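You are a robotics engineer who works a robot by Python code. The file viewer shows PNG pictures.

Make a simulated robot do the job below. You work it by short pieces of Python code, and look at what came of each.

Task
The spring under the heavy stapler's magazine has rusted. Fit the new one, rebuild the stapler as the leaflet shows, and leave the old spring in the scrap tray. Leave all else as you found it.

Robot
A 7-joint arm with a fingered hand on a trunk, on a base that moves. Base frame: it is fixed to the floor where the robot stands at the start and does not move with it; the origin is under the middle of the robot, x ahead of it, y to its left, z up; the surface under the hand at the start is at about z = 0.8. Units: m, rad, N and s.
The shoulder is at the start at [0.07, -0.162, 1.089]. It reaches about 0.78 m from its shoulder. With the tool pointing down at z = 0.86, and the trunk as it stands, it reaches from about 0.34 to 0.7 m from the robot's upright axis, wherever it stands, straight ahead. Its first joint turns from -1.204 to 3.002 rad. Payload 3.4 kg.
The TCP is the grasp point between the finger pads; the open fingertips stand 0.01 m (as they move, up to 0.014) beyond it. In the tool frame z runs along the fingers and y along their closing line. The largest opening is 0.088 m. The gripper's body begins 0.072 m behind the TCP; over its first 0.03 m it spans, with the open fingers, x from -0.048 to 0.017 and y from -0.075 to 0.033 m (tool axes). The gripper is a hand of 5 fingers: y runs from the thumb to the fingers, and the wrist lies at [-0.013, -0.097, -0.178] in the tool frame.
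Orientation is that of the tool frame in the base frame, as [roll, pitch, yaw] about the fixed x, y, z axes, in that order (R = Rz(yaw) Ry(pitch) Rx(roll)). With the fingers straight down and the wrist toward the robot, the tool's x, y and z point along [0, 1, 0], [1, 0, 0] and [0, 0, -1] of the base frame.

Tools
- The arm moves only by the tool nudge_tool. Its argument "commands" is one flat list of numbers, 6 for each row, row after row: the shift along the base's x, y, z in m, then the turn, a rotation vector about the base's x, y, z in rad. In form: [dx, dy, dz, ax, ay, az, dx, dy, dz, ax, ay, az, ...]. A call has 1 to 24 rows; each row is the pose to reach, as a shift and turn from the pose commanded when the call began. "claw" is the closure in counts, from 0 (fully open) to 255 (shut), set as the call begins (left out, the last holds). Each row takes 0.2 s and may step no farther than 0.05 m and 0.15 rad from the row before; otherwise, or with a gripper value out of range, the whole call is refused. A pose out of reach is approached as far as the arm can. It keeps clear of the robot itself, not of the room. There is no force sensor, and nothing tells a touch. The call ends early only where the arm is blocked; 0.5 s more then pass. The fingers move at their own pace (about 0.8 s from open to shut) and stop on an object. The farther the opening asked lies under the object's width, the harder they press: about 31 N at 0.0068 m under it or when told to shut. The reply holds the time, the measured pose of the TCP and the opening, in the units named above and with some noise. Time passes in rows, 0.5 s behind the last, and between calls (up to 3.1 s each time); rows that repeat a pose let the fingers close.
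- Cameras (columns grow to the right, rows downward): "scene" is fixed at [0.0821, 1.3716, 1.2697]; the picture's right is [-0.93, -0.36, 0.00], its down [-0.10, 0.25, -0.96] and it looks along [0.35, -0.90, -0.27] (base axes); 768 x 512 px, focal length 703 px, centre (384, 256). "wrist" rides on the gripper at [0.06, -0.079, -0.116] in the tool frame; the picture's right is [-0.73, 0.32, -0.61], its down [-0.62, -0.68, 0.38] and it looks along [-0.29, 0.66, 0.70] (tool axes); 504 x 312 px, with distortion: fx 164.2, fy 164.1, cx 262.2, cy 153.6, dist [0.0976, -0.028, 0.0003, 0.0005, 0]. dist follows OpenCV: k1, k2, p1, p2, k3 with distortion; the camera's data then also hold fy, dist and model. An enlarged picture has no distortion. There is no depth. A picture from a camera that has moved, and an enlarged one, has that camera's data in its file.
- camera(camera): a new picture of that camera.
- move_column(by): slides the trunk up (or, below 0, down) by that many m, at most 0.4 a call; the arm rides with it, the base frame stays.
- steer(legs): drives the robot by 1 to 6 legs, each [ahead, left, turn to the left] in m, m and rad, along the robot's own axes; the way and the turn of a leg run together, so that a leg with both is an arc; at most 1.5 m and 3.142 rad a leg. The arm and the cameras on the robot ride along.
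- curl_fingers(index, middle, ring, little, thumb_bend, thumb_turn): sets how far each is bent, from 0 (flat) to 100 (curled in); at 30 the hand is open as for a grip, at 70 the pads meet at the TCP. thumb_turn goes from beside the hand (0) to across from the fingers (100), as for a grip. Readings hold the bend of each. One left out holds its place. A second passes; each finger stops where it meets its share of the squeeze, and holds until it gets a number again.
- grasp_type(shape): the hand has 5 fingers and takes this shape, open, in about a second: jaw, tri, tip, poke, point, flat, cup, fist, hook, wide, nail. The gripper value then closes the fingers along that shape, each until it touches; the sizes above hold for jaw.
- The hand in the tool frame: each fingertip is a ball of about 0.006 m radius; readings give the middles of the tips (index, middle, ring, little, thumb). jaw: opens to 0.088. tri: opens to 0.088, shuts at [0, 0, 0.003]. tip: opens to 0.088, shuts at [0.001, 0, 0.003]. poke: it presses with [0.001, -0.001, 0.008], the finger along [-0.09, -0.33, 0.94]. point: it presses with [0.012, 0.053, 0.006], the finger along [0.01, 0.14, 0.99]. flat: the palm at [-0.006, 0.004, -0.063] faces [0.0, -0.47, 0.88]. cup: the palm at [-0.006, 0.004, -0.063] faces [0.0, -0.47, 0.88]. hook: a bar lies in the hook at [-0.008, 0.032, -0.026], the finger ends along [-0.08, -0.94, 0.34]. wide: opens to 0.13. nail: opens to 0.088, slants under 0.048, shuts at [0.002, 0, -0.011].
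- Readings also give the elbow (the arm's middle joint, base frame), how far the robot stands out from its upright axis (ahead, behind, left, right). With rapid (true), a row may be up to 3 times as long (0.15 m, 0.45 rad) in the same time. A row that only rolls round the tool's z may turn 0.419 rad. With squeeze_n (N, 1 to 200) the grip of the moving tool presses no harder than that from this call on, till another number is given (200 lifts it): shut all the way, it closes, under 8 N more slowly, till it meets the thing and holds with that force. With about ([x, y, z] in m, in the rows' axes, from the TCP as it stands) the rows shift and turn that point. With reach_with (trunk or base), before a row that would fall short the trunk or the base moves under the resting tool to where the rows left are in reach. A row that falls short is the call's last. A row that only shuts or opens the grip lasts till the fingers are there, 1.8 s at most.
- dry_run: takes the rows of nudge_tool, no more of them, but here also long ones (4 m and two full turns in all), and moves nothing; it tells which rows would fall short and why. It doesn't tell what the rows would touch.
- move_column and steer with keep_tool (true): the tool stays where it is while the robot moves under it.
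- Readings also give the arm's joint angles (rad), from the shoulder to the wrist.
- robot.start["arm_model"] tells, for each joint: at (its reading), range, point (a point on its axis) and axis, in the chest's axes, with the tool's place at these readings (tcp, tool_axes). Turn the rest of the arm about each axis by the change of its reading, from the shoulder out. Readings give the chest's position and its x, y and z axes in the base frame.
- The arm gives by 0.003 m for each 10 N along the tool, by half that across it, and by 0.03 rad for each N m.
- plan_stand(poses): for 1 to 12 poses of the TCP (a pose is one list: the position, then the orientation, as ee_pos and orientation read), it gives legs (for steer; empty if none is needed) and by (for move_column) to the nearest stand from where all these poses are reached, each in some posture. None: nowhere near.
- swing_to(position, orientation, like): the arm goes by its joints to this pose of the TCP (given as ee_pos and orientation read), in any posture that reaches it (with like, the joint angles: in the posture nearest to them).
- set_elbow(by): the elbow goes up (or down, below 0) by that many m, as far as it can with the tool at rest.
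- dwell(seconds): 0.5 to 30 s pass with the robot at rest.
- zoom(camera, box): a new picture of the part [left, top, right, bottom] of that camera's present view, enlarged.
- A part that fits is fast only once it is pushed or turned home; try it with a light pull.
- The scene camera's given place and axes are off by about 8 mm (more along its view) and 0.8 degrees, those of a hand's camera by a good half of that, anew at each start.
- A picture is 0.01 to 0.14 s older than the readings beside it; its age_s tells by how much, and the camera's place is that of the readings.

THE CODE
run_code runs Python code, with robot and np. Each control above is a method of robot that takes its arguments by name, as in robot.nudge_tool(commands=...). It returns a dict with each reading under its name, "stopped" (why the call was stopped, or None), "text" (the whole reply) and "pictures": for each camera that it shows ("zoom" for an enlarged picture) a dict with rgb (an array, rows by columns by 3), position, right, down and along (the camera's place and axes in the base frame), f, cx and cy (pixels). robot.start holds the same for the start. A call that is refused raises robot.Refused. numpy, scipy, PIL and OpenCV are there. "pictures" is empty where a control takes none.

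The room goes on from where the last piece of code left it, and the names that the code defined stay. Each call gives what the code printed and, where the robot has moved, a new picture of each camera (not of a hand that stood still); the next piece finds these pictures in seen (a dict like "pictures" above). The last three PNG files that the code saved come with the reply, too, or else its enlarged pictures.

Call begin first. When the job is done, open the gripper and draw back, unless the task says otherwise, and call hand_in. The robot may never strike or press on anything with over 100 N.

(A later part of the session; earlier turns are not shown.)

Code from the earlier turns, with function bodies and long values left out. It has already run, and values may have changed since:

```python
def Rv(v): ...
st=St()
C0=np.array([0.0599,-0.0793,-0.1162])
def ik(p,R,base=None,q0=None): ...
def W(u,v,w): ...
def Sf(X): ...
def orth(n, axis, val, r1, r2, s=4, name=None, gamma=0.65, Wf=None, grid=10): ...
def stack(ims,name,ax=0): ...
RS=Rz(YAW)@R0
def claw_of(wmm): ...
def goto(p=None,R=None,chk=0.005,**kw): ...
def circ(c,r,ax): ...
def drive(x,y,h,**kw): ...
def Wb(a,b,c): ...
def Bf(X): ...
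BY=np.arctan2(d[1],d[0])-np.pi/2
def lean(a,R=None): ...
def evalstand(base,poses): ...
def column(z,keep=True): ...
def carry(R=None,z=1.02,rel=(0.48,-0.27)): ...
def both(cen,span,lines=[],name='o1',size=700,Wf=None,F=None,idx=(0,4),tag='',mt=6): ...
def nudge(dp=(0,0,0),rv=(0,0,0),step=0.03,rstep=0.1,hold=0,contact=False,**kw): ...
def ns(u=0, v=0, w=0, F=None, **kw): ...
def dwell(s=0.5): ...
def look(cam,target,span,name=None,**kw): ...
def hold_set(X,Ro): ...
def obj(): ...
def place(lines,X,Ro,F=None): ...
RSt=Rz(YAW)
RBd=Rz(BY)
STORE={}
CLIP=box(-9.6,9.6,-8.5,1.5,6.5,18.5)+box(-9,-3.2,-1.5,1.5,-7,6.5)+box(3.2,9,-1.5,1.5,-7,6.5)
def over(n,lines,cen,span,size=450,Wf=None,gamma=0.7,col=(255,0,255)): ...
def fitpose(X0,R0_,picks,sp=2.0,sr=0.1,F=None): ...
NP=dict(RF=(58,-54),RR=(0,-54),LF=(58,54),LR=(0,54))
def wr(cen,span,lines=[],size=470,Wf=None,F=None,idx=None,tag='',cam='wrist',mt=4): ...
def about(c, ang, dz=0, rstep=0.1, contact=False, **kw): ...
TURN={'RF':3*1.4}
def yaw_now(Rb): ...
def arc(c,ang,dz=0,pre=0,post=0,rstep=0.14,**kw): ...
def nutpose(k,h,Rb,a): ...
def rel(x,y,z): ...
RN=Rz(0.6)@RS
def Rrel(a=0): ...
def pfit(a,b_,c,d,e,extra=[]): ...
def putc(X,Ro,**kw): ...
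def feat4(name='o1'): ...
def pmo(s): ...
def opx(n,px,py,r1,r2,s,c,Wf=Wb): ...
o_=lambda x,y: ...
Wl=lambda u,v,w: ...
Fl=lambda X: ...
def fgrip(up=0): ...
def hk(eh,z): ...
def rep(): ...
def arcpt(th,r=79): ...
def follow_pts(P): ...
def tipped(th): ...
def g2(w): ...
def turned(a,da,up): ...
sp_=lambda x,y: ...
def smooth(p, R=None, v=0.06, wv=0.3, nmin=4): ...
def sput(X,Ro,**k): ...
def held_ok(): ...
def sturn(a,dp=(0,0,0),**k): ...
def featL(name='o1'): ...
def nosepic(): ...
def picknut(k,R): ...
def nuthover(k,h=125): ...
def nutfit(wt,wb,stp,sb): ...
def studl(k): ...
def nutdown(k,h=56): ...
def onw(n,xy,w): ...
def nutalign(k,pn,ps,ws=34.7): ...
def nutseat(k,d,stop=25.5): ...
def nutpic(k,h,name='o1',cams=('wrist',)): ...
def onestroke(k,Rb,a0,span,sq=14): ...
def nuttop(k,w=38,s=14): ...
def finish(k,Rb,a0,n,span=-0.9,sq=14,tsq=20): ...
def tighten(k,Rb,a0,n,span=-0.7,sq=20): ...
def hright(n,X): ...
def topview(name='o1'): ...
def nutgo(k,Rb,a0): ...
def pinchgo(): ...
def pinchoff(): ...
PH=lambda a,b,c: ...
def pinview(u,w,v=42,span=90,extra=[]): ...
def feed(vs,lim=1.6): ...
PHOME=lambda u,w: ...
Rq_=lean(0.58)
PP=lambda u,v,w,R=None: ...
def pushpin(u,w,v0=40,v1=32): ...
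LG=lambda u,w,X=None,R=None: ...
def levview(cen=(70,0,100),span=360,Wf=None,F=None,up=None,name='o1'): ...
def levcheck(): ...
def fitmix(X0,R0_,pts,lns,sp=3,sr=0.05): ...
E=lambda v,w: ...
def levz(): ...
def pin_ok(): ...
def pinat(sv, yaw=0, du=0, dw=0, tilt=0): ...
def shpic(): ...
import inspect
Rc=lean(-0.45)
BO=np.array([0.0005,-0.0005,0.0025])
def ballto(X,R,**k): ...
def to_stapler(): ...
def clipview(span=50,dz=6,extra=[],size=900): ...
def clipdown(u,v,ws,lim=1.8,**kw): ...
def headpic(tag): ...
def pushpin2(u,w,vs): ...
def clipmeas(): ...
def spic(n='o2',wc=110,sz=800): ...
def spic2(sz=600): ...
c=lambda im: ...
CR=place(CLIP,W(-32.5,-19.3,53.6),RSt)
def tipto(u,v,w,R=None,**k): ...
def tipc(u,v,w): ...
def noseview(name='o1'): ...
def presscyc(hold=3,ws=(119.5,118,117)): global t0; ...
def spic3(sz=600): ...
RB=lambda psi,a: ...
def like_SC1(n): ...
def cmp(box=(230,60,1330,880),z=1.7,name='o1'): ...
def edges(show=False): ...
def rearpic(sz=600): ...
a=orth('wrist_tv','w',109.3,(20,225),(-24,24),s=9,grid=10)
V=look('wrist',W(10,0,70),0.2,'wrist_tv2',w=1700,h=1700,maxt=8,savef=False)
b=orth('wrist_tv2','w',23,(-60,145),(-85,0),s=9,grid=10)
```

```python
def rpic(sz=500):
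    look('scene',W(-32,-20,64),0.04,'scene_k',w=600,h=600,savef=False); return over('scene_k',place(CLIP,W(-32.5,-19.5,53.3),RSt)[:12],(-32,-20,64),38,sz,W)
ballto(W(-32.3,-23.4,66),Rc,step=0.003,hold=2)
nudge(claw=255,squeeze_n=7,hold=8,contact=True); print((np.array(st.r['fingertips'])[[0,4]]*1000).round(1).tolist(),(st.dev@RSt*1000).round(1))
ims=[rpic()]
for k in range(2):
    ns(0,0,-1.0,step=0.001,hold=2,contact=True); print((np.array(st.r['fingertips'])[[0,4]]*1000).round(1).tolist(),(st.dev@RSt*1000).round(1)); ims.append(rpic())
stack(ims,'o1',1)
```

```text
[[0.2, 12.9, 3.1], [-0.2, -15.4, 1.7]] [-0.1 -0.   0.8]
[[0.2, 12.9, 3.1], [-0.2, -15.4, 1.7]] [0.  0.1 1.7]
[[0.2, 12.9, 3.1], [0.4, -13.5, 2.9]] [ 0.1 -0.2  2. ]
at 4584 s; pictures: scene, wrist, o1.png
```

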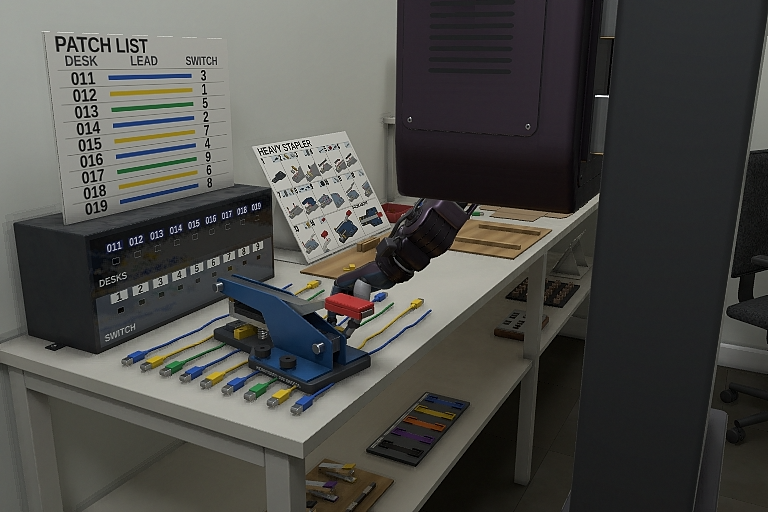

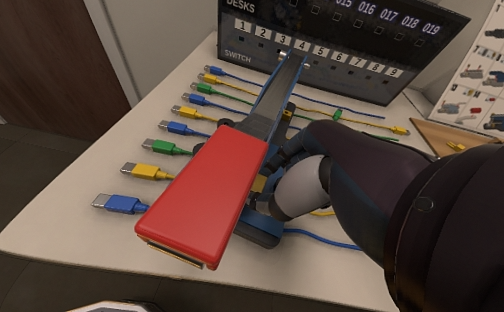

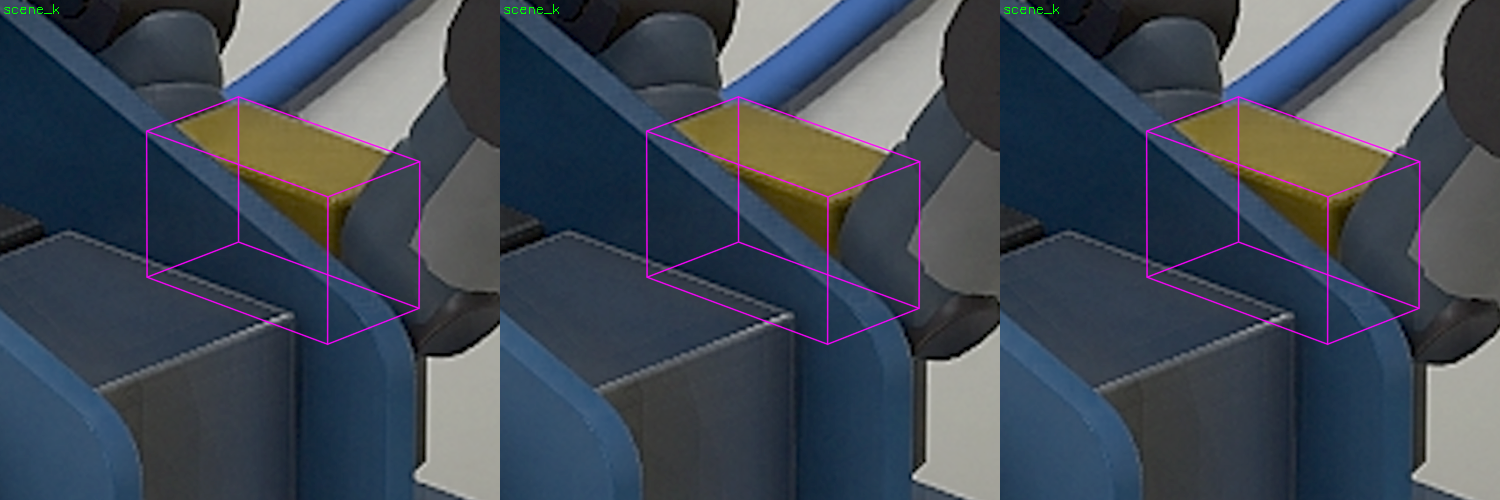

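```python
ns(0,0,1.5,step=0.001,hold=1,contact=True)
nudge(claw=claw_of(28),hold=4,contact=True); ims=[rpic()]
ns(0,-8,4,step=0.003); ns(0,-15,14,step=0.008); ims.append(rpic()); dwell(30); ims.append(rpic()); edges()
stack(ims,'o1',1)
```

```text
shift toward +v (mm): {'Lnose': 1.34, 'Rnose': 0.29, 'head': 2.42, 'baseF': 0.24, 'Lrear': -0.22, 'Rrear': -0.88, 'baseR': 0.09, 'gauge': 0.09}
at 4619 s; pictures: scene, wrist, o1.png
```

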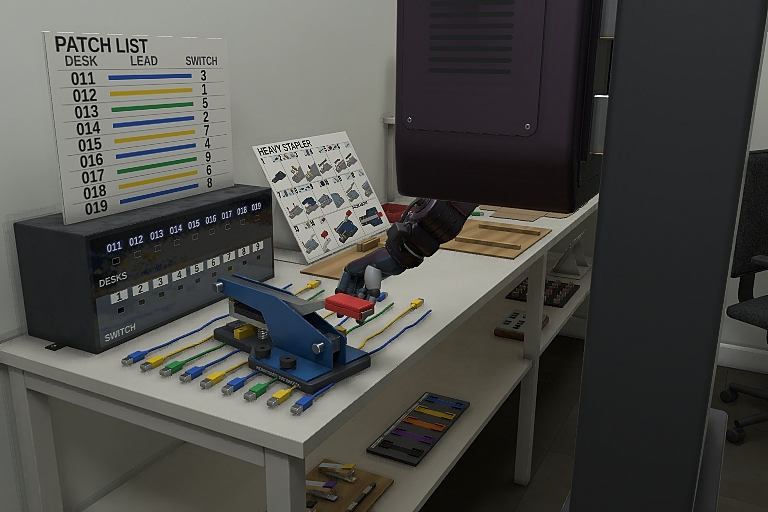

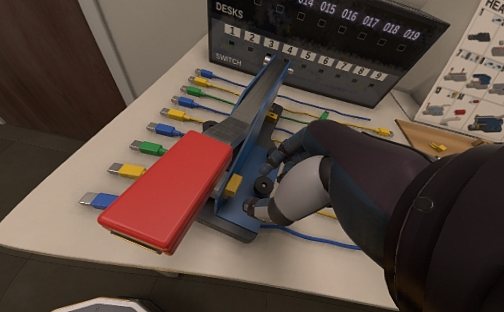

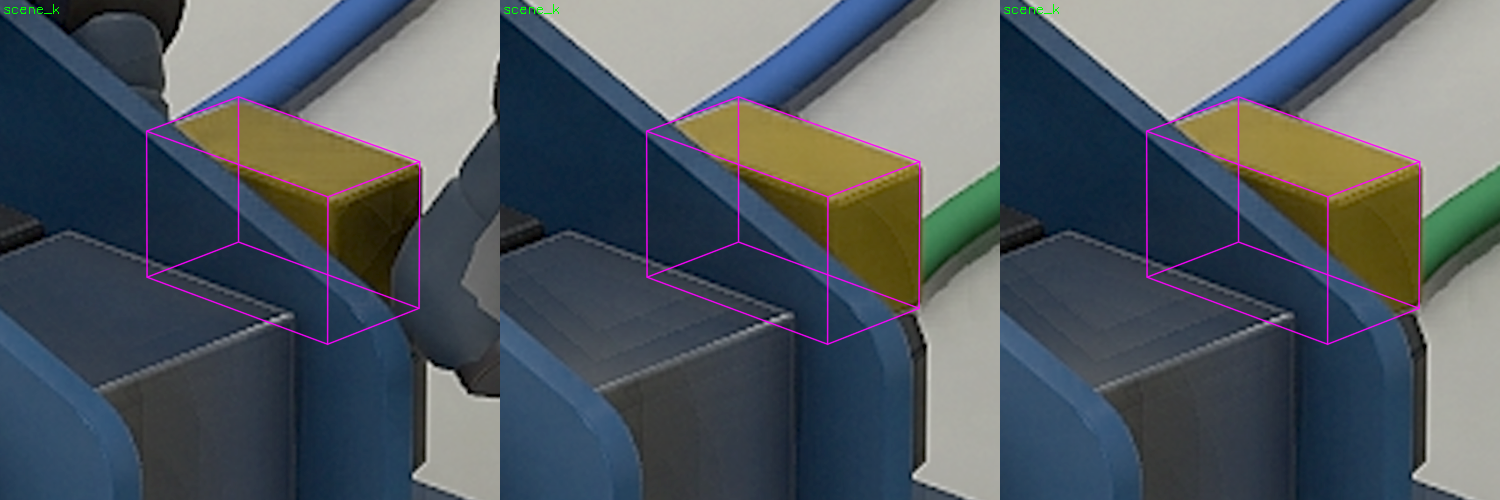

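```python
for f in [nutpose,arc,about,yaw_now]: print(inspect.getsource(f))
print(NP,TURN)
for k,v in list(globals().items()):
    if isinstance(v,np.ndarray) and v.shape==(3,3) and abs(np.linalg.det(v)-1)<1e-3 and v[2,2]<-0.3:
        M=RSt.T@v; print(k,'z',M[:,2].round(2),'y',M[:,1].round(2))
for k in ('nRR','nRF'): print(k,{a:(b if not isinstance(b,tuple) else [np.round(x,3).tolist() for x in b]) for a,b in STORE[k].items()} if isinstance(STORE[k],dict) else STORE[k])
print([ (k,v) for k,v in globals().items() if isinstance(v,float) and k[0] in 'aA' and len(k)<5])
```

```text
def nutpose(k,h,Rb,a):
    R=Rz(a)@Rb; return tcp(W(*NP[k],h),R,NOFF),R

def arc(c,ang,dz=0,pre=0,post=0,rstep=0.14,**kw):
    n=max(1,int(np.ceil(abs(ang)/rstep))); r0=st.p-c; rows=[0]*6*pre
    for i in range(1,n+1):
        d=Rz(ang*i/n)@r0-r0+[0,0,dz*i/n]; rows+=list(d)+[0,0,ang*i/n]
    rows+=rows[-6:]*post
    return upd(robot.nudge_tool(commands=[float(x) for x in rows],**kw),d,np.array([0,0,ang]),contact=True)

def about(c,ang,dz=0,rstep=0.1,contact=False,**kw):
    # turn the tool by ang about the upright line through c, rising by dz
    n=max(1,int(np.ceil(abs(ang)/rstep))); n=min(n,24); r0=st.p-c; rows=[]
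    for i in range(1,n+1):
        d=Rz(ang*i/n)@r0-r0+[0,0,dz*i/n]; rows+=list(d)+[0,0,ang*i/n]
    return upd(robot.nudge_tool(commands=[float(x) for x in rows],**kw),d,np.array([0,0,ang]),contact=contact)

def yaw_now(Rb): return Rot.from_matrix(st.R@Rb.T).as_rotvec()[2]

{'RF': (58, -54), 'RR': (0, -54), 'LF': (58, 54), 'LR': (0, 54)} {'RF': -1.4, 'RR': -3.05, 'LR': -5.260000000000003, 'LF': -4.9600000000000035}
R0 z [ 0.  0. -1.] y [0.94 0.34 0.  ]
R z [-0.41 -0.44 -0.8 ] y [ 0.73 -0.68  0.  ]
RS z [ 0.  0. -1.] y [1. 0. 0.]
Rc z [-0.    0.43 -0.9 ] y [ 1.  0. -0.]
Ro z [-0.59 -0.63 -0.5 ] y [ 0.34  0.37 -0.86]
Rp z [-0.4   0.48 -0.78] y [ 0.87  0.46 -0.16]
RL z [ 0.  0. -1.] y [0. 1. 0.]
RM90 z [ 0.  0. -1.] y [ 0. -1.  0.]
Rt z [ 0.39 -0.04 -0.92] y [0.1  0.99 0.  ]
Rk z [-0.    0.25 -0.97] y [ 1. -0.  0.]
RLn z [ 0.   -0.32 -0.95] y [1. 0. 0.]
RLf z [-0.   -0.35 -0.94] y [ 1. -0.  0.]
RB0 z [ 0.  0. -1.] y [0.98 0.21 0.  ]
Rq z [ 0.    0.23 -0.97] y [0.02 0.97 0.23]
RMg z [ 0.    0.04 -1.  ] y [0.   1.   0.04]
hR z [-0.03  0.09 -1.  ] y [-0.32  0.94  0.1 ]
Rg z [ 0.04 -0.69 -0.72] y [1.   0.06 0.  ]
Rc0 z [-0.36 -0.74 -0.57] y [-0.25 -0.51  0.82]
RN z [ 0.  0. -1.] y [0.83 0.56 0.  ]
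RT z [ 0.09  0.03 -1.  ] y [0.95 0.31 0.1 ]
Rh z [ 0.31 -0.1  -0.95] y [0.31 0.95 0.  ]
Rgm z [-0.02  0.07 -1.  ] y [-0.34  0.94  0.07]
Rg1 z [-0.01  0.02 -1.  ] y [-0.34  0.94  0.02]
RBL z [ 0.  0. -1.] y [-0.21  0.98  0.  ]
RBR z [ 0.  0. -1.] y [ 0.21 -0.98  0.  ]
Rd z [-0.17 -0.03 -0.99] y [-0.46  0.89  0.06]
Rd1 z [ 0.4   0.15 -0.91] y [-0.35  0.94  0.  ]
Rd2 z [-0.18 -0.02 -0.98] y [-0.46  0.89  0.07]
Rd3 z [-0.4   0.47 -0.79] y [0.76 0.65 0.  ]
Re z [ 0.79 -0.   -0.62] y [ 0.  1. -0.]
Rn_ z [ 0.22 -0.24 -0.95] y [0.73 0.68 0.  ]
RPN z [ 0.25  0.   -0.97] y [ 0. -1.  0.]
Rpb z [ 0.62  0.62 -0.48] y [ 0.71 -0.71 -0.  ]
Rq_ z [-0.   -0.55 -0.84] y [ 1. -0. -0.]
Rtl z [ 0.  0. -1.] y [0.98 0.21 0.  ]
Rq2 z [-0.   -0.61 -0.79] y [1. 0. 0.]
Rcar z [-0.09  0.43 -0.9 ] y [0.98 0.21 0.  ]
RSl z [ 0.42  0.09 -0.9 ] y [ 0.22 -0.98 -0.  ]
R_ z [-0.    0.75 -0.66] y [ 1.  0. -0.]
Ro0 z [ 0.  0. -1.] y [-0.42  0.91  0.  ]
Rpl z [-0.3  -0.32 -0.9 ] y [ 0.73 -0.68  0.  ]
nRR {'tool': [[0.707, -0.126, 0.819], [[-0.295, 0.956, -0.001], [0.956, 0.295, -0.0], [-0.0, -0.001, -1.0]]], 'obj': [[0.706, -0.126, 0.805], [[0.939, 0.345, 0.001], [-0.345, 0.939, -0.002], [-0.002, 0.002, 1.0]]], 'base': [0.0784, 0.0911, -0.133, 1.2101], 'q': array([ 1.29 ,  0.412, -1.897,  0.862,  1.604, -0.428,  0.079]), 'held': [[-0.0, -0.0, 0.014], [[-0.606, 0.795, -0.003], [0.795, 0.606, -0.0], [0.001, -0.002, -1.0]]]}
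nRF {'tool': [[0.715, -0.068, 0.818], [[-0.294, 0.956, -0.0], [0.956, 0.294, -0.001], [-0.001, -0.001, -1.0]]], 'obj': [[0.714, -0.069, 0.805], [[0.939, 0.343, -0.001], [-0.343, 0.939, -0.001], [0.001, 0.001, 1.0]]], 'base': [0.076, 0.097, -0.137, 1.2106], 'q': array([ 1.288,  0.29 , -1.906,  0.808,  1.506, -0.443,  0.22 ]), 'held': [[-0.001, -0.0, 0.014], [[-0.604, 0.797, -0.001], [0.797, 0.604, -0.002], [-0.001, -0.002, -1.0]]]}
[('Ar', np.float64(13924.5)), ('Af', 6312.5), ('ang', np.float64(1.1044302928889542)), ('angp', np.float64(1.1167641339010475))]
at 4619 s; pictures: none, as the robot has not moved
```

```python
goto(PP(-20,-60,125,Rc),Rc,step=0.012); goto(PP(30,-65,200,Rc),Rc); goto(W(150,-10,205),RN); print(st.q)
drive(0.16,0.80,-0.30,keep_tool=True); column(1.27); print(st.q, Sf(st.p))
goto(PP(204,50,175),Rq_); nudge(claw=255,squeeze_n=6,hold=3); goto(PP(204,52,120),Rq_); print(st.q)
ims=[headpic(0),pushpin2(206,97,[41,39.5,38,37,36.2])]; ims.append(headpic(1)); stack(ims,'o1',1)
ns(0,8,25,step=0.01); goto(PP(190,50,185),Rq_); goto(W(130,0,225),RS); edges(); print(st.q)
```

```text
[ 1.593  1.066 -2.018  1.567  1.436 -0.51   0.225]
[ 1.569  0.885 -1.89   1.381  1.696 -0.613 -0.103] [151.1739  -8.6987 204.9483]
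[ 1.405  0.237 -2.082  0.965  0.794 -1.094  1.073]
[(41, [0.6, 0.6, -0.7]), (39.5, [0.6, -0.3, -0.4]), (38, [0.6, 1.2, -0.2]), (37, [0.6, 2.0, -0.1]), (36.2, [0.7, 1.9, -0.3])]
shift toward +v (mm): {'Lnose': 1.32, 'Rnose': 0.26, 'head': 1.63, 'baseF': 0.24, 'Lrear': -0.2, 'Rrear': -0.86, 'baseR': 0.07, 'gauge': 0.09}
[ 1.573  0.915 -1.836  1.707  0.932 -0.93   1.121]
at 4645 s; pictures: scene, wrist, o1.png
```

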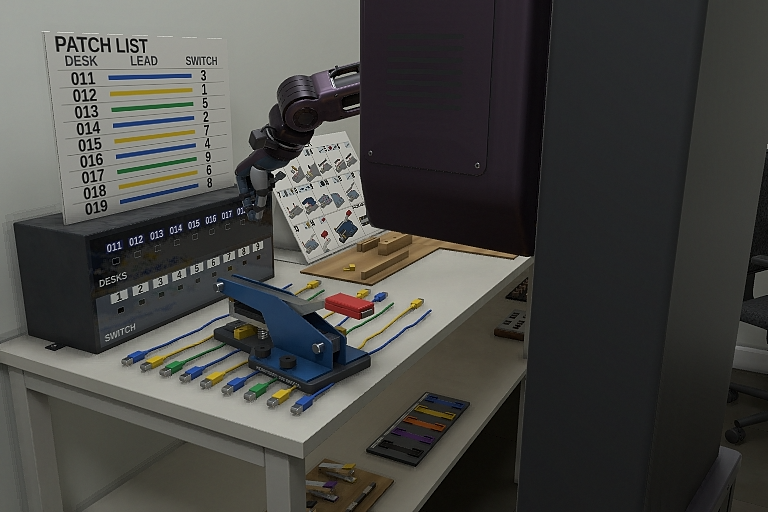

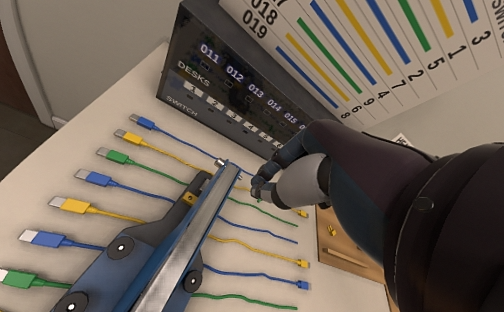

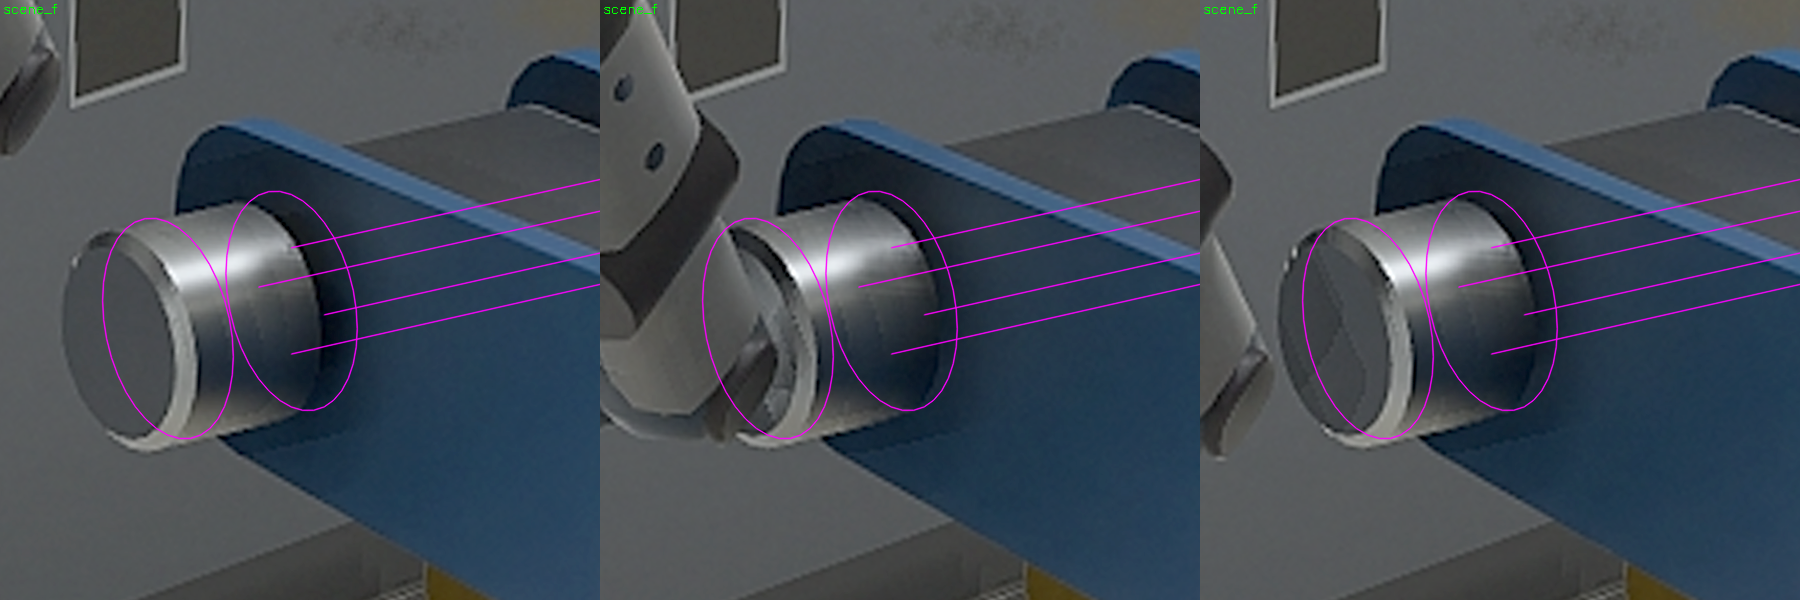

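```python
cw=np.array([-0.82,-0.57,0]); cw/=np.linalg.norm(cw); cv=np.array([0,0,-1.]); RoL=RBd@np.array([np.cross(cv,cw),cv,cw]).T
XL,RL_=fitpose(Wb(9,166,8.5),RoL,[((9.6,-8.5,18.5),'E1',(557,473)),((9.6,-8.5,6.5),'E1',(387,528)),((-9.6,-8.5,18.5),'E1',(473,232)),((-9.6,-8.5,6.5),'E1',(305,274)),((9.6,1.5,18.5),'E1',(552,541)),((9,-1.5,-7),'E1',(180,616)),((-9,-1.5,-7),'E1',(116,391))],sp=4,sr=0.02,F=RBd)
print(Bf(XL),(RBd.T@RL_).round(3))
M=RBd.T@RL_; psi=np.degrees(np.arctan2(M[1,0],M[0,0])); print(psi)
hcL=XL+RL_@np.array([0,-0.0035,0.0125]); print(Bf(hcL))
Rpk=RB(psi,0.85)
for b in [(0.061,-0.05,0.5,1.25),(0.07,0.02,0.5,1.25),(0.07,0.02,0.3,1.25),(0.065,-0.02,0.3,1.2),(0.08,0.1,0.5,1.2)]:
    print(b,evalstand(b,[(hcL,Rpk),(hcL+[0,0,0.08],Rpk),(hcL+[-0.05,0,0.15],RB(60,0.3))]),ik(hcL,Rpk,b,[1.0,0.9,-1.4,1.0,2.0,-1.0,-1.2])[0].round(2))
for a in (-0.72,):
    R=lean(a)
    for b in [(0.155,0.75,-0.13,1.30),(0.155,0.75,-0.13,1.2),(0.15,0.66,0.0,1.21),(0.15,0.66,0.0,1.3),(0.155,0.72,-0.13,1.22)]:
        p=PP(204,-22,110,R); print(b,evalstand(b,[(p,R),(p+[0,0,0.05],R)]),ik(p,R,b,[1.2,0.9,-1.6,1.0,2.2,-0.7,-0.3])[0].round(2))
```

```text
shift [2.84 1.59 2.82] rot deg [0.17 0.11 0.88] res mm [ 0.2   0.19 -0.3  -0.24 -0.07  0.06 -0.27  0.22  0.13  0.1   0.26  0.02  0.07 -0.35]
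[ 11.8381 167.5892  11.3244] [[-0.583 -0.002 -0.812]
 [ 0.812  0.003 -0.583]
 [ 0.004 -1.    -0.   ]]
125.68655909634239
[  1.6923 160.287   14.823 ]
(0.061, -0.05, 0.5, 1.25) [0.83, 1.01, 0.45] [ 0.26  0.64 -0.25  1.18  1.68 -0.83 -2.4 ]
(0.07, 0.02, 0.5, 1.25) [0.83, 0.96, 0.41] [ 0.13  0.7  -0.08  1.18  1.77 -0.95 -2.52]
(0.07, 0.02, 0.3, 1.25) [0.71, 0.92, 0.51] [ 0.41  0.6  -0.4   1.06  1.75 -0.94 -2.53]
(0.065, -0.02, 0.3, 1.2) [0.92, 0.63, 0.44] [ 0.48  0.68 -0.56  1.27  1.72 -0.83 -2.26]
(0.08, 0.1, 0.5, 1.2) [0.74, 0.78, 0.35] [-0.07  0.88  0.09  1.29  1.93 -1.04 -2.53]
(0.155, 0.75, -0.13, 1.3) [0.52, 0.73] [ 0.61  0.73 -0.55  0.87  1.75 -0.69 -0.16]
(0.155, 0.75, -0.13, 1.2) [0.76, 0.74] [ 0.76  1.   -0.84  1.22  1.76 -0.64  0.24]
(0.15, 0.66, 0.0, 1.21) [0.95, 0.86] [ 0.85  1.2  -1.23  1.56  1.36 -0.31  0.92]
(0.15, 0.66, 0.0, 1.3) [0.95, 1.05] [ 0.63  1.02 -1.1   1.3   1.69 -0.21  0.43]
(0.155, 0.72, -0.13, 1.22) [0.88, 0.86] [ 0.79  1.01 -0.99  1.29  1.72 -0.51  0.35]
at 4645 s; pictures: none, as the robot has not moved
```

```python
XL=Wb(12.4,166.4,8.5); hcL=XL+RL_@np.array([0,-0.0035,0.0125])
carry(Rrel(0),z=1.04); drive(0.08,0.70,-0.135); drive(0.07,0.15,0.05); drive(0.065,0.0,0.3); column(1.23); print(st.r['robot x, y, heading'],Bf(st.p),st.q)
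nudge(claw=claw_of(30),squeeze_n=9,hold=1)
goto(Wb(-30,140,170),RB(65,0.3)); print(st.q)
goto(Wb(-35,135,110),RB(110,0.7)); print(st.q)
ballto(hcL+np.array([0,0,0.035])-Rpk[:,2]*0.02,Rpk,step=0.015); print(st.q)
ballto(hcL+np.array([0,0,0.014])-Rpk[:,2]*0.010,Rpk,step=0.008,hold=2); print(st.q)
both(tuple(Bf(hcL)+[0,0,8]),75,place(CLIP,XL,RL_,Bf),Wf=Wb,F=Bf,size=900,mt=10)
```

```text
[0.0644, 0.0016, 0.298] [-50.4469  72.4258 238.9338] [ 1.71   1.279 -1.787  2.1    1.047 -1.068  0.97 ]
[ 1.567  1.059 -1.88   1.915  0.925 -0.726  0.38 ]
[ 1.637  1.049 -2.327  1.768  0.841  0.038 -0.36 ]
[ 1.4    0.901 -2.257  1.377  0.525  0.45  -0.297]
[ 1.299  0.836 -2.213  1.244  0.541  0.504 -0.316]
at 4665 s; pictures: scene, wrist, o1.png
```

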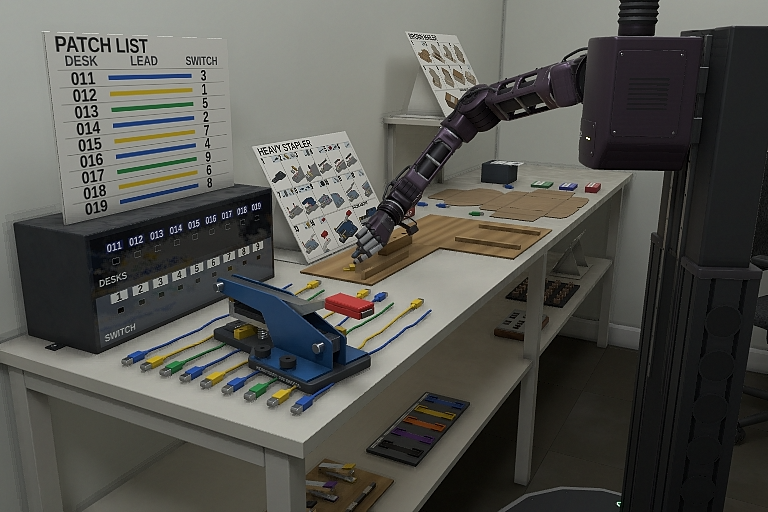

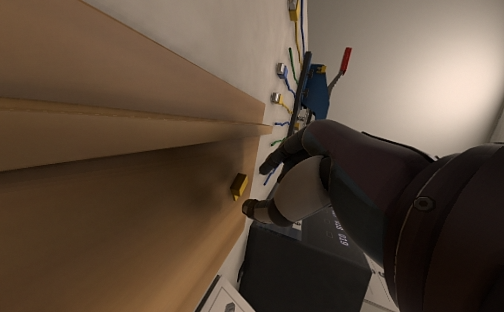

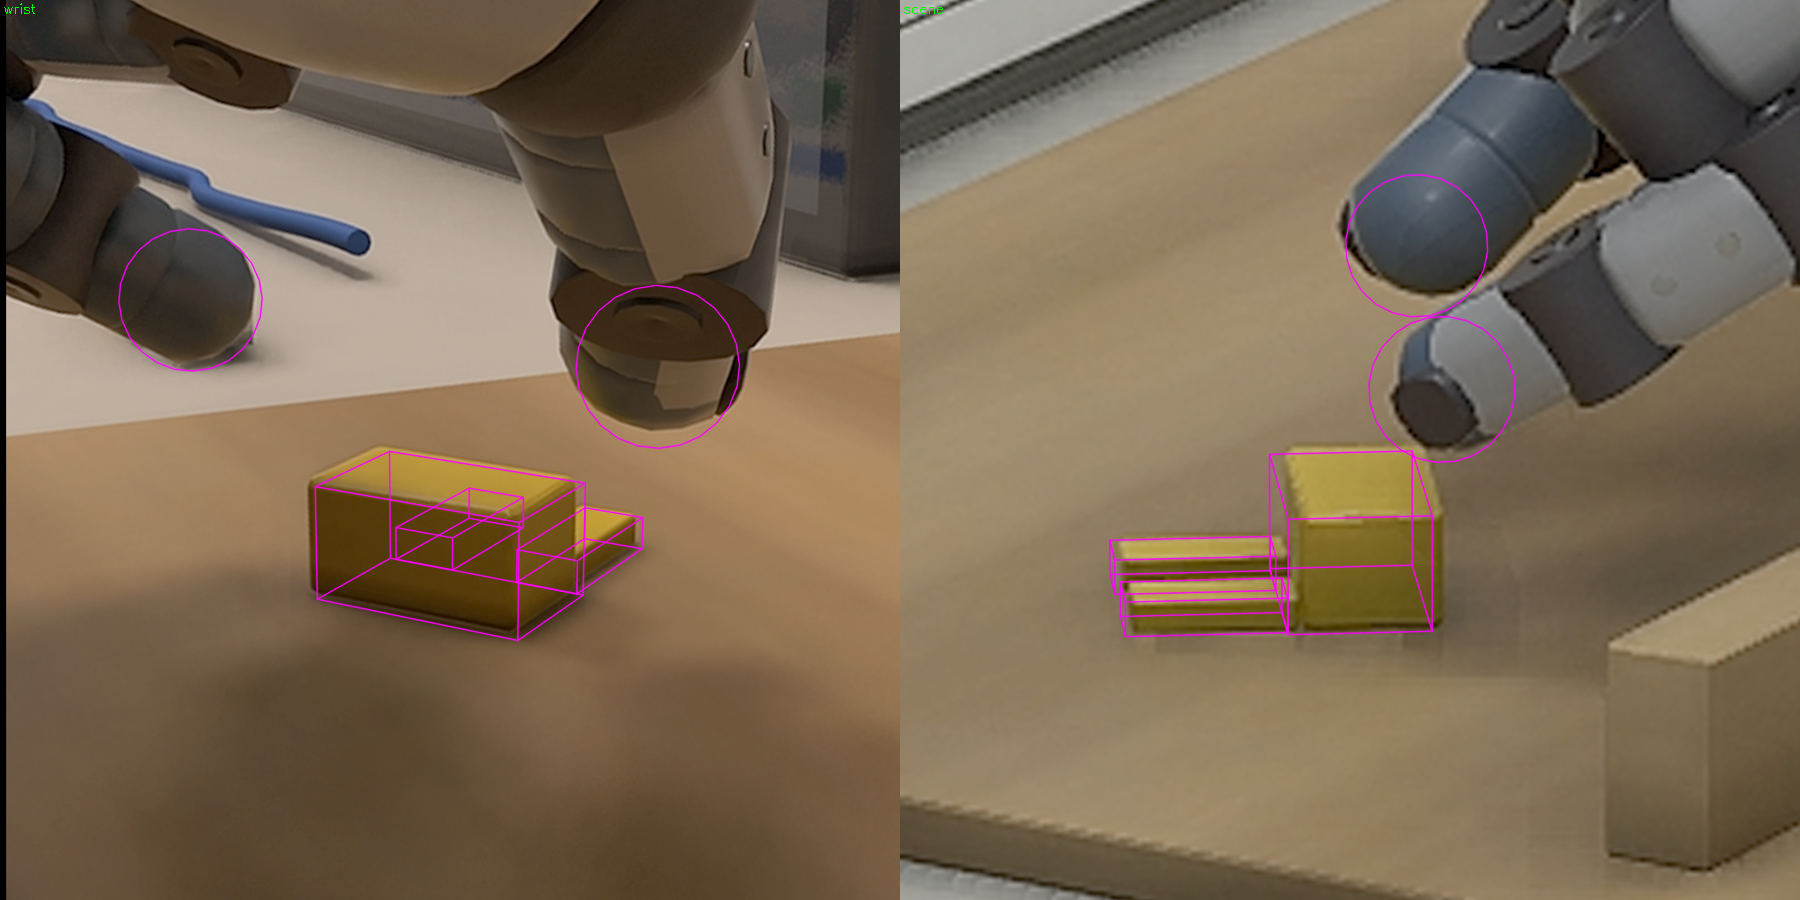

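```python
tg=hcL+RL_@np.array([0.0005,0,0.0005])+np.array([0,0,0.0013]); print(Bf(tg))
pf=tg-Rpk@BO; print('cam final',Bf(pf+Rpk@C0).round(0),'wrist',Bf(pf+Rpk@np.array([-0.013,-0.097,-0.178])).round(0))
ballto(tg+np.array([0,0,0.007]),Rpk,step=0.004,hold=1); print(st.dev*1000,st.devr)
c=Bf(st.p+st.R@C0)
stack([wr(tuple((c+Bf(tg))/2),230,circ(tuple(c),15,'v'),size=1000,Wf=Wb,F=Bf,cam='scene',mt=8),wr(tuple(Bf(hcL)),60,place(CLIP,XL,RL_,Bf),size=800,Wf=Wb,F=Bf,idx=(0,4),mt=10)],'o1',1)
```

```text
[  1.5564 159.2122  13.3003]
cam final [-57.  20.  47.] wrist [-45.   7. 143.]
[ 0.1004 -0.1856 -0.1057] [ 0.0025 -0.0014  0.0042]
at 4666 s; pictures: scene, wrist, o1.png
```

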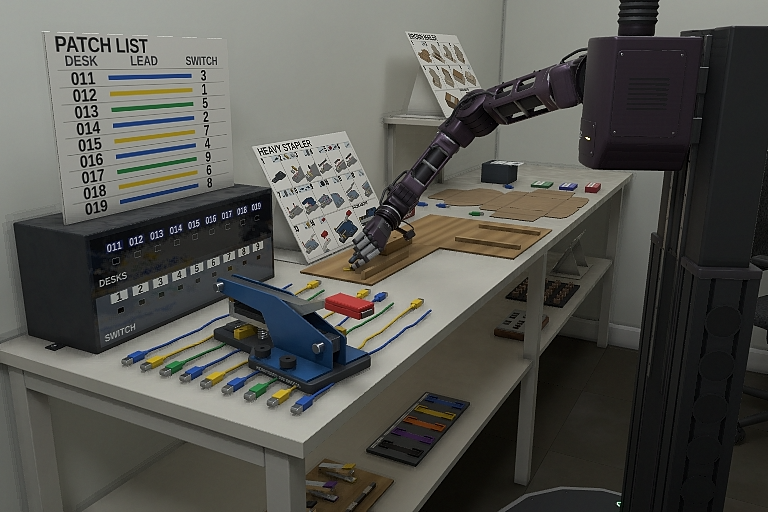

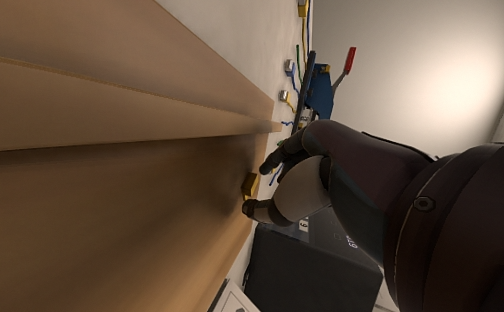

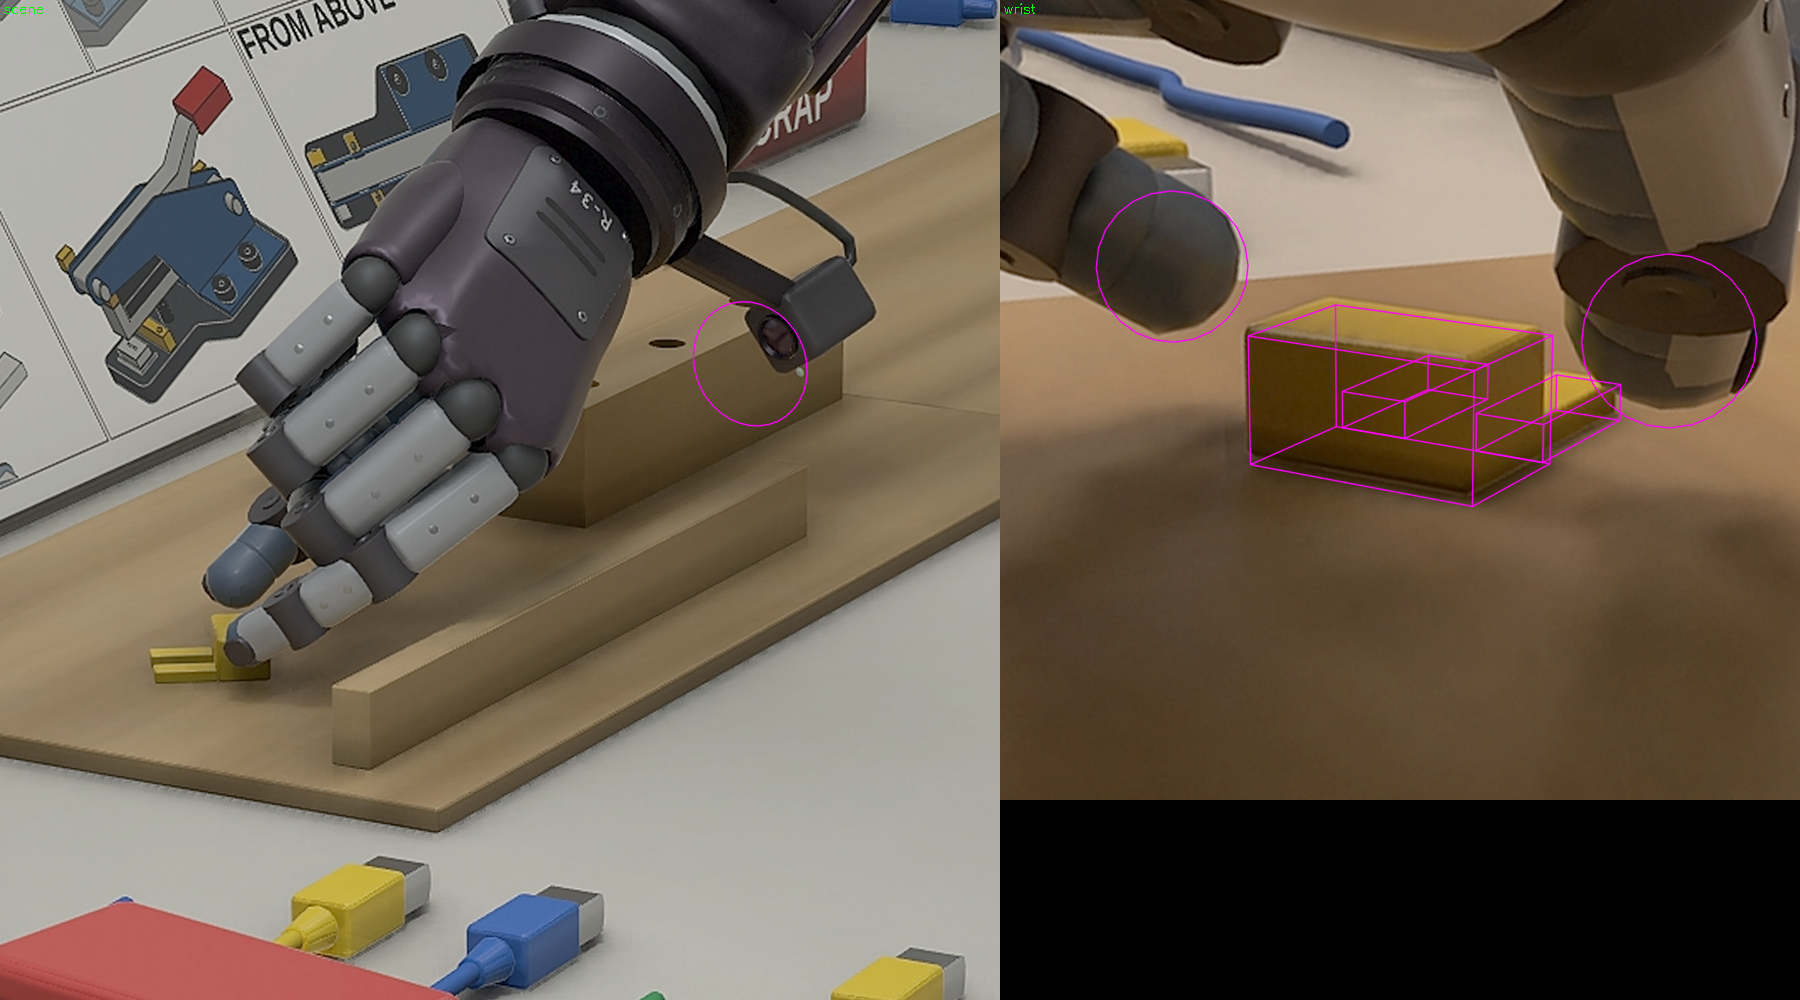

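```python
ballto(tg+np.array([0,0,0.002]),Rpk,step=0.002,hold=1); ns(0,0,-2.3,F=BY,step=0.001,hold=2,contact=True); print(st.dev*1000)
a=wr(tuple(Bf(hcL)),60,place(CLIP,XL,RL_,Bf),size=620,Wf=Wb,F=Bf,idx=(0,4),mt=10)
nudge(claw=255,squeeze_n=9,hold=8,contact=True); T=np.array(st.r['fingertips']); print((T*1000).round(1)[[0,4]], st.dev*1000); pin_ok()
b=wr(tuple(Bf(hcL)),60,place(CLIP,XL,RL_,Bf),size=620,Wf=Wb,F=Bf,idx=(0,4),mt=10)
hold_set(XL+[0,0,0.0004],RL_)
ns(0,0,8,F=BY,step=0.002,contact=True); ns(0,0,25,F=BY,step=0.006,hold=1); pin_ok()
X,Ro=obj(); c=wr(tuple(Bf(X)),60,place(CLIP,X,Ro,Bf),size=620,Wf=Wb,F=Bf,cam='scene',mt=10)
stack([a,b,c],'o1',1)
```

```text
[-1.179   0.4235 -0.0383]
[[ -0.3  13.3   3.9]
 [  0.2 -15.    2.3]] [-0.91    0.1737 -0.0095]
at 4673 s; pictures: scene, wrist, o1.png
```

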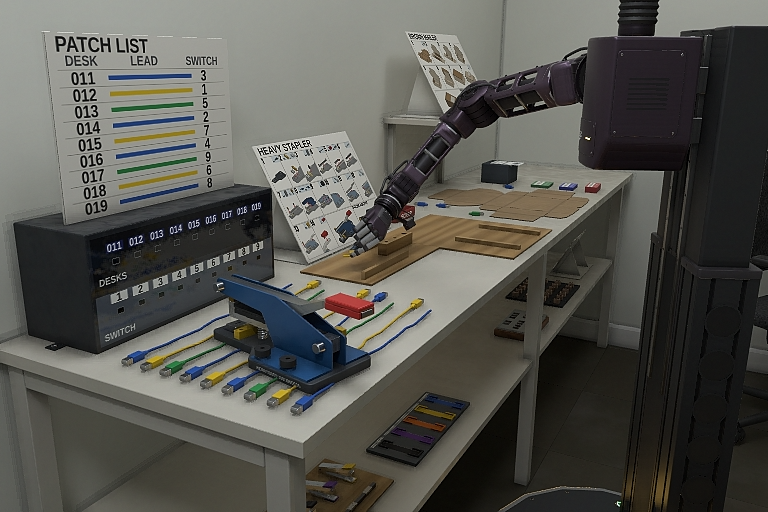

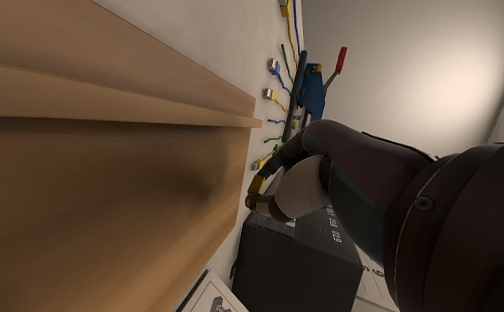

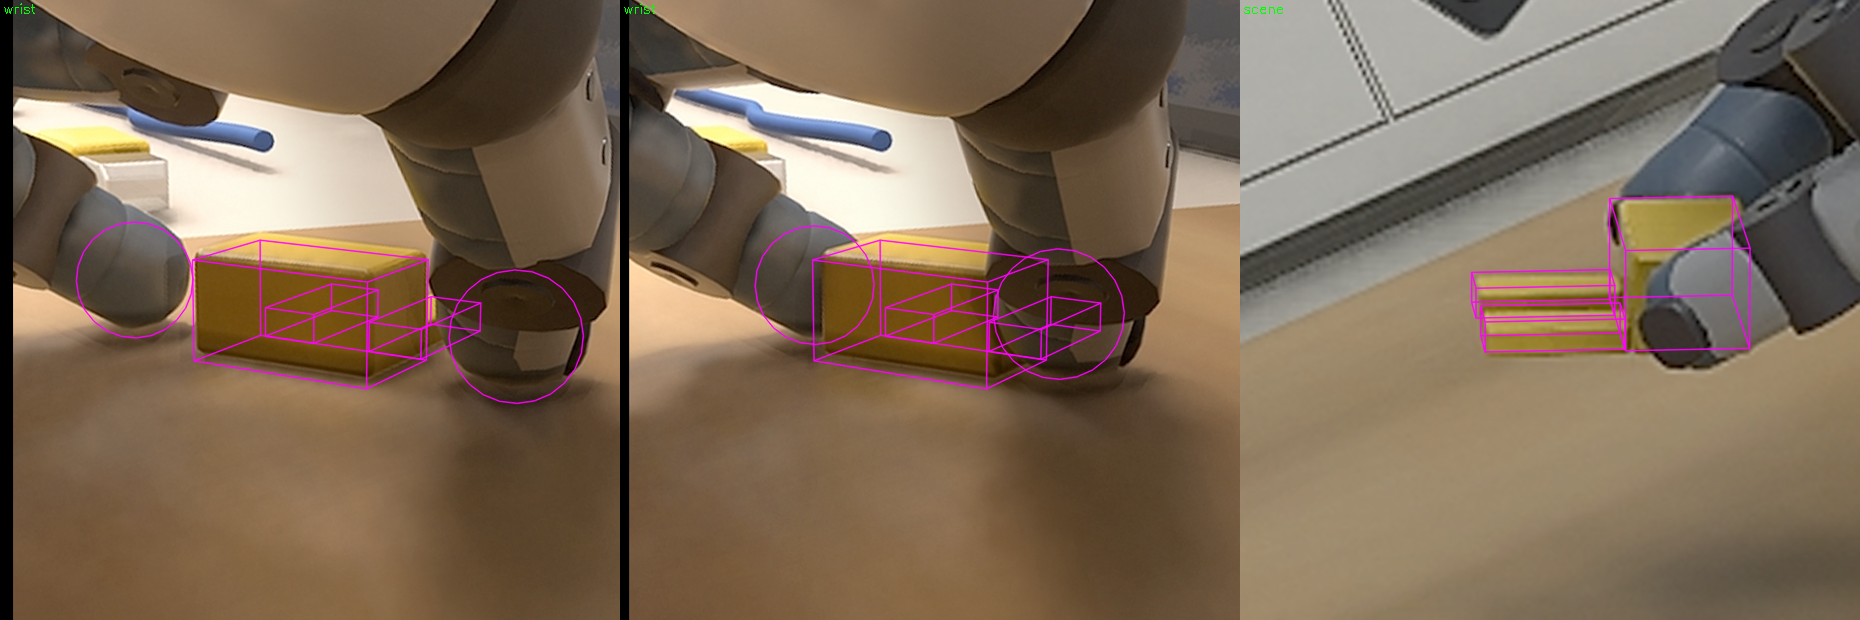

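```python
smooth(Wb(-35,135,110),RB(112,0.72),v=0.08,wv=0.4); pin_ok()
smooth(Wb(-30,140,175),RB(65,0.3),v=0.1,wv=0.45); pin_ok(); print(st.q)
smooth(rel(0.48,-0.27,1.04),Rrel(0)@Rv([0,0.0,0]),v=0.1,wv=0.45); pin_ok(); print(st.q)
drive(0.07,0.15,0.05); drive(0.08,0.68,-0.13); pin_ok(); column(1.27); drive(0.155,0.75,-0.13); pin_ok(); print(st.r['robot x, y, heading'],Sf(st.p),st.q)
smooth(W(140,-30,215),lean(-0.35),v=0.1,wv=0.4); print(st.q)
sput(W(190,-35,160),RSt,v=0.08,wv=0.3); print(st.q); sput(W(204.5,-30,125),RSt,v=0.05); pin_ok(); print(st.q)
FP=PHOME(204.3,97)+circ((204.3,-15.9,97),4.2,'v')+circ((204.3,-20.2,97),4,'v')
clipview(66,-8,FP)
```

```text
[ 1.703  1.031 -2.047  1.913  0.93  -0.674  0.44 ]
[ 1.789  1.288 -1.881  2.114  1.04  -1.047  0.995]
[0.1488, 0.7512, -0.131] [ 73.2097 -13.3813 239.8069] [ 1.707  1.274 -1.925  2.096  0.929 -0.969  1.061]
[ 1.567  1.234 -1.887  1.731  1.154 -0.59   1.075]
[ 1.105  1.098 -1.473  1.206  2.292 -0.431 -0.03 ]
[ 1.019  0.981 -1.403  1.012  2.407 -0.469 -0.213]
clip [204.59 -30.09 125.04] [0.04 0.06 0.01] dev [ 0.2 -0.2  0.1] tips [[-0.3, 13.3, 3.9], [0.2, -15.0, 2.3]]
at 4697 s; pictures: scene, wrist, o1.png
```

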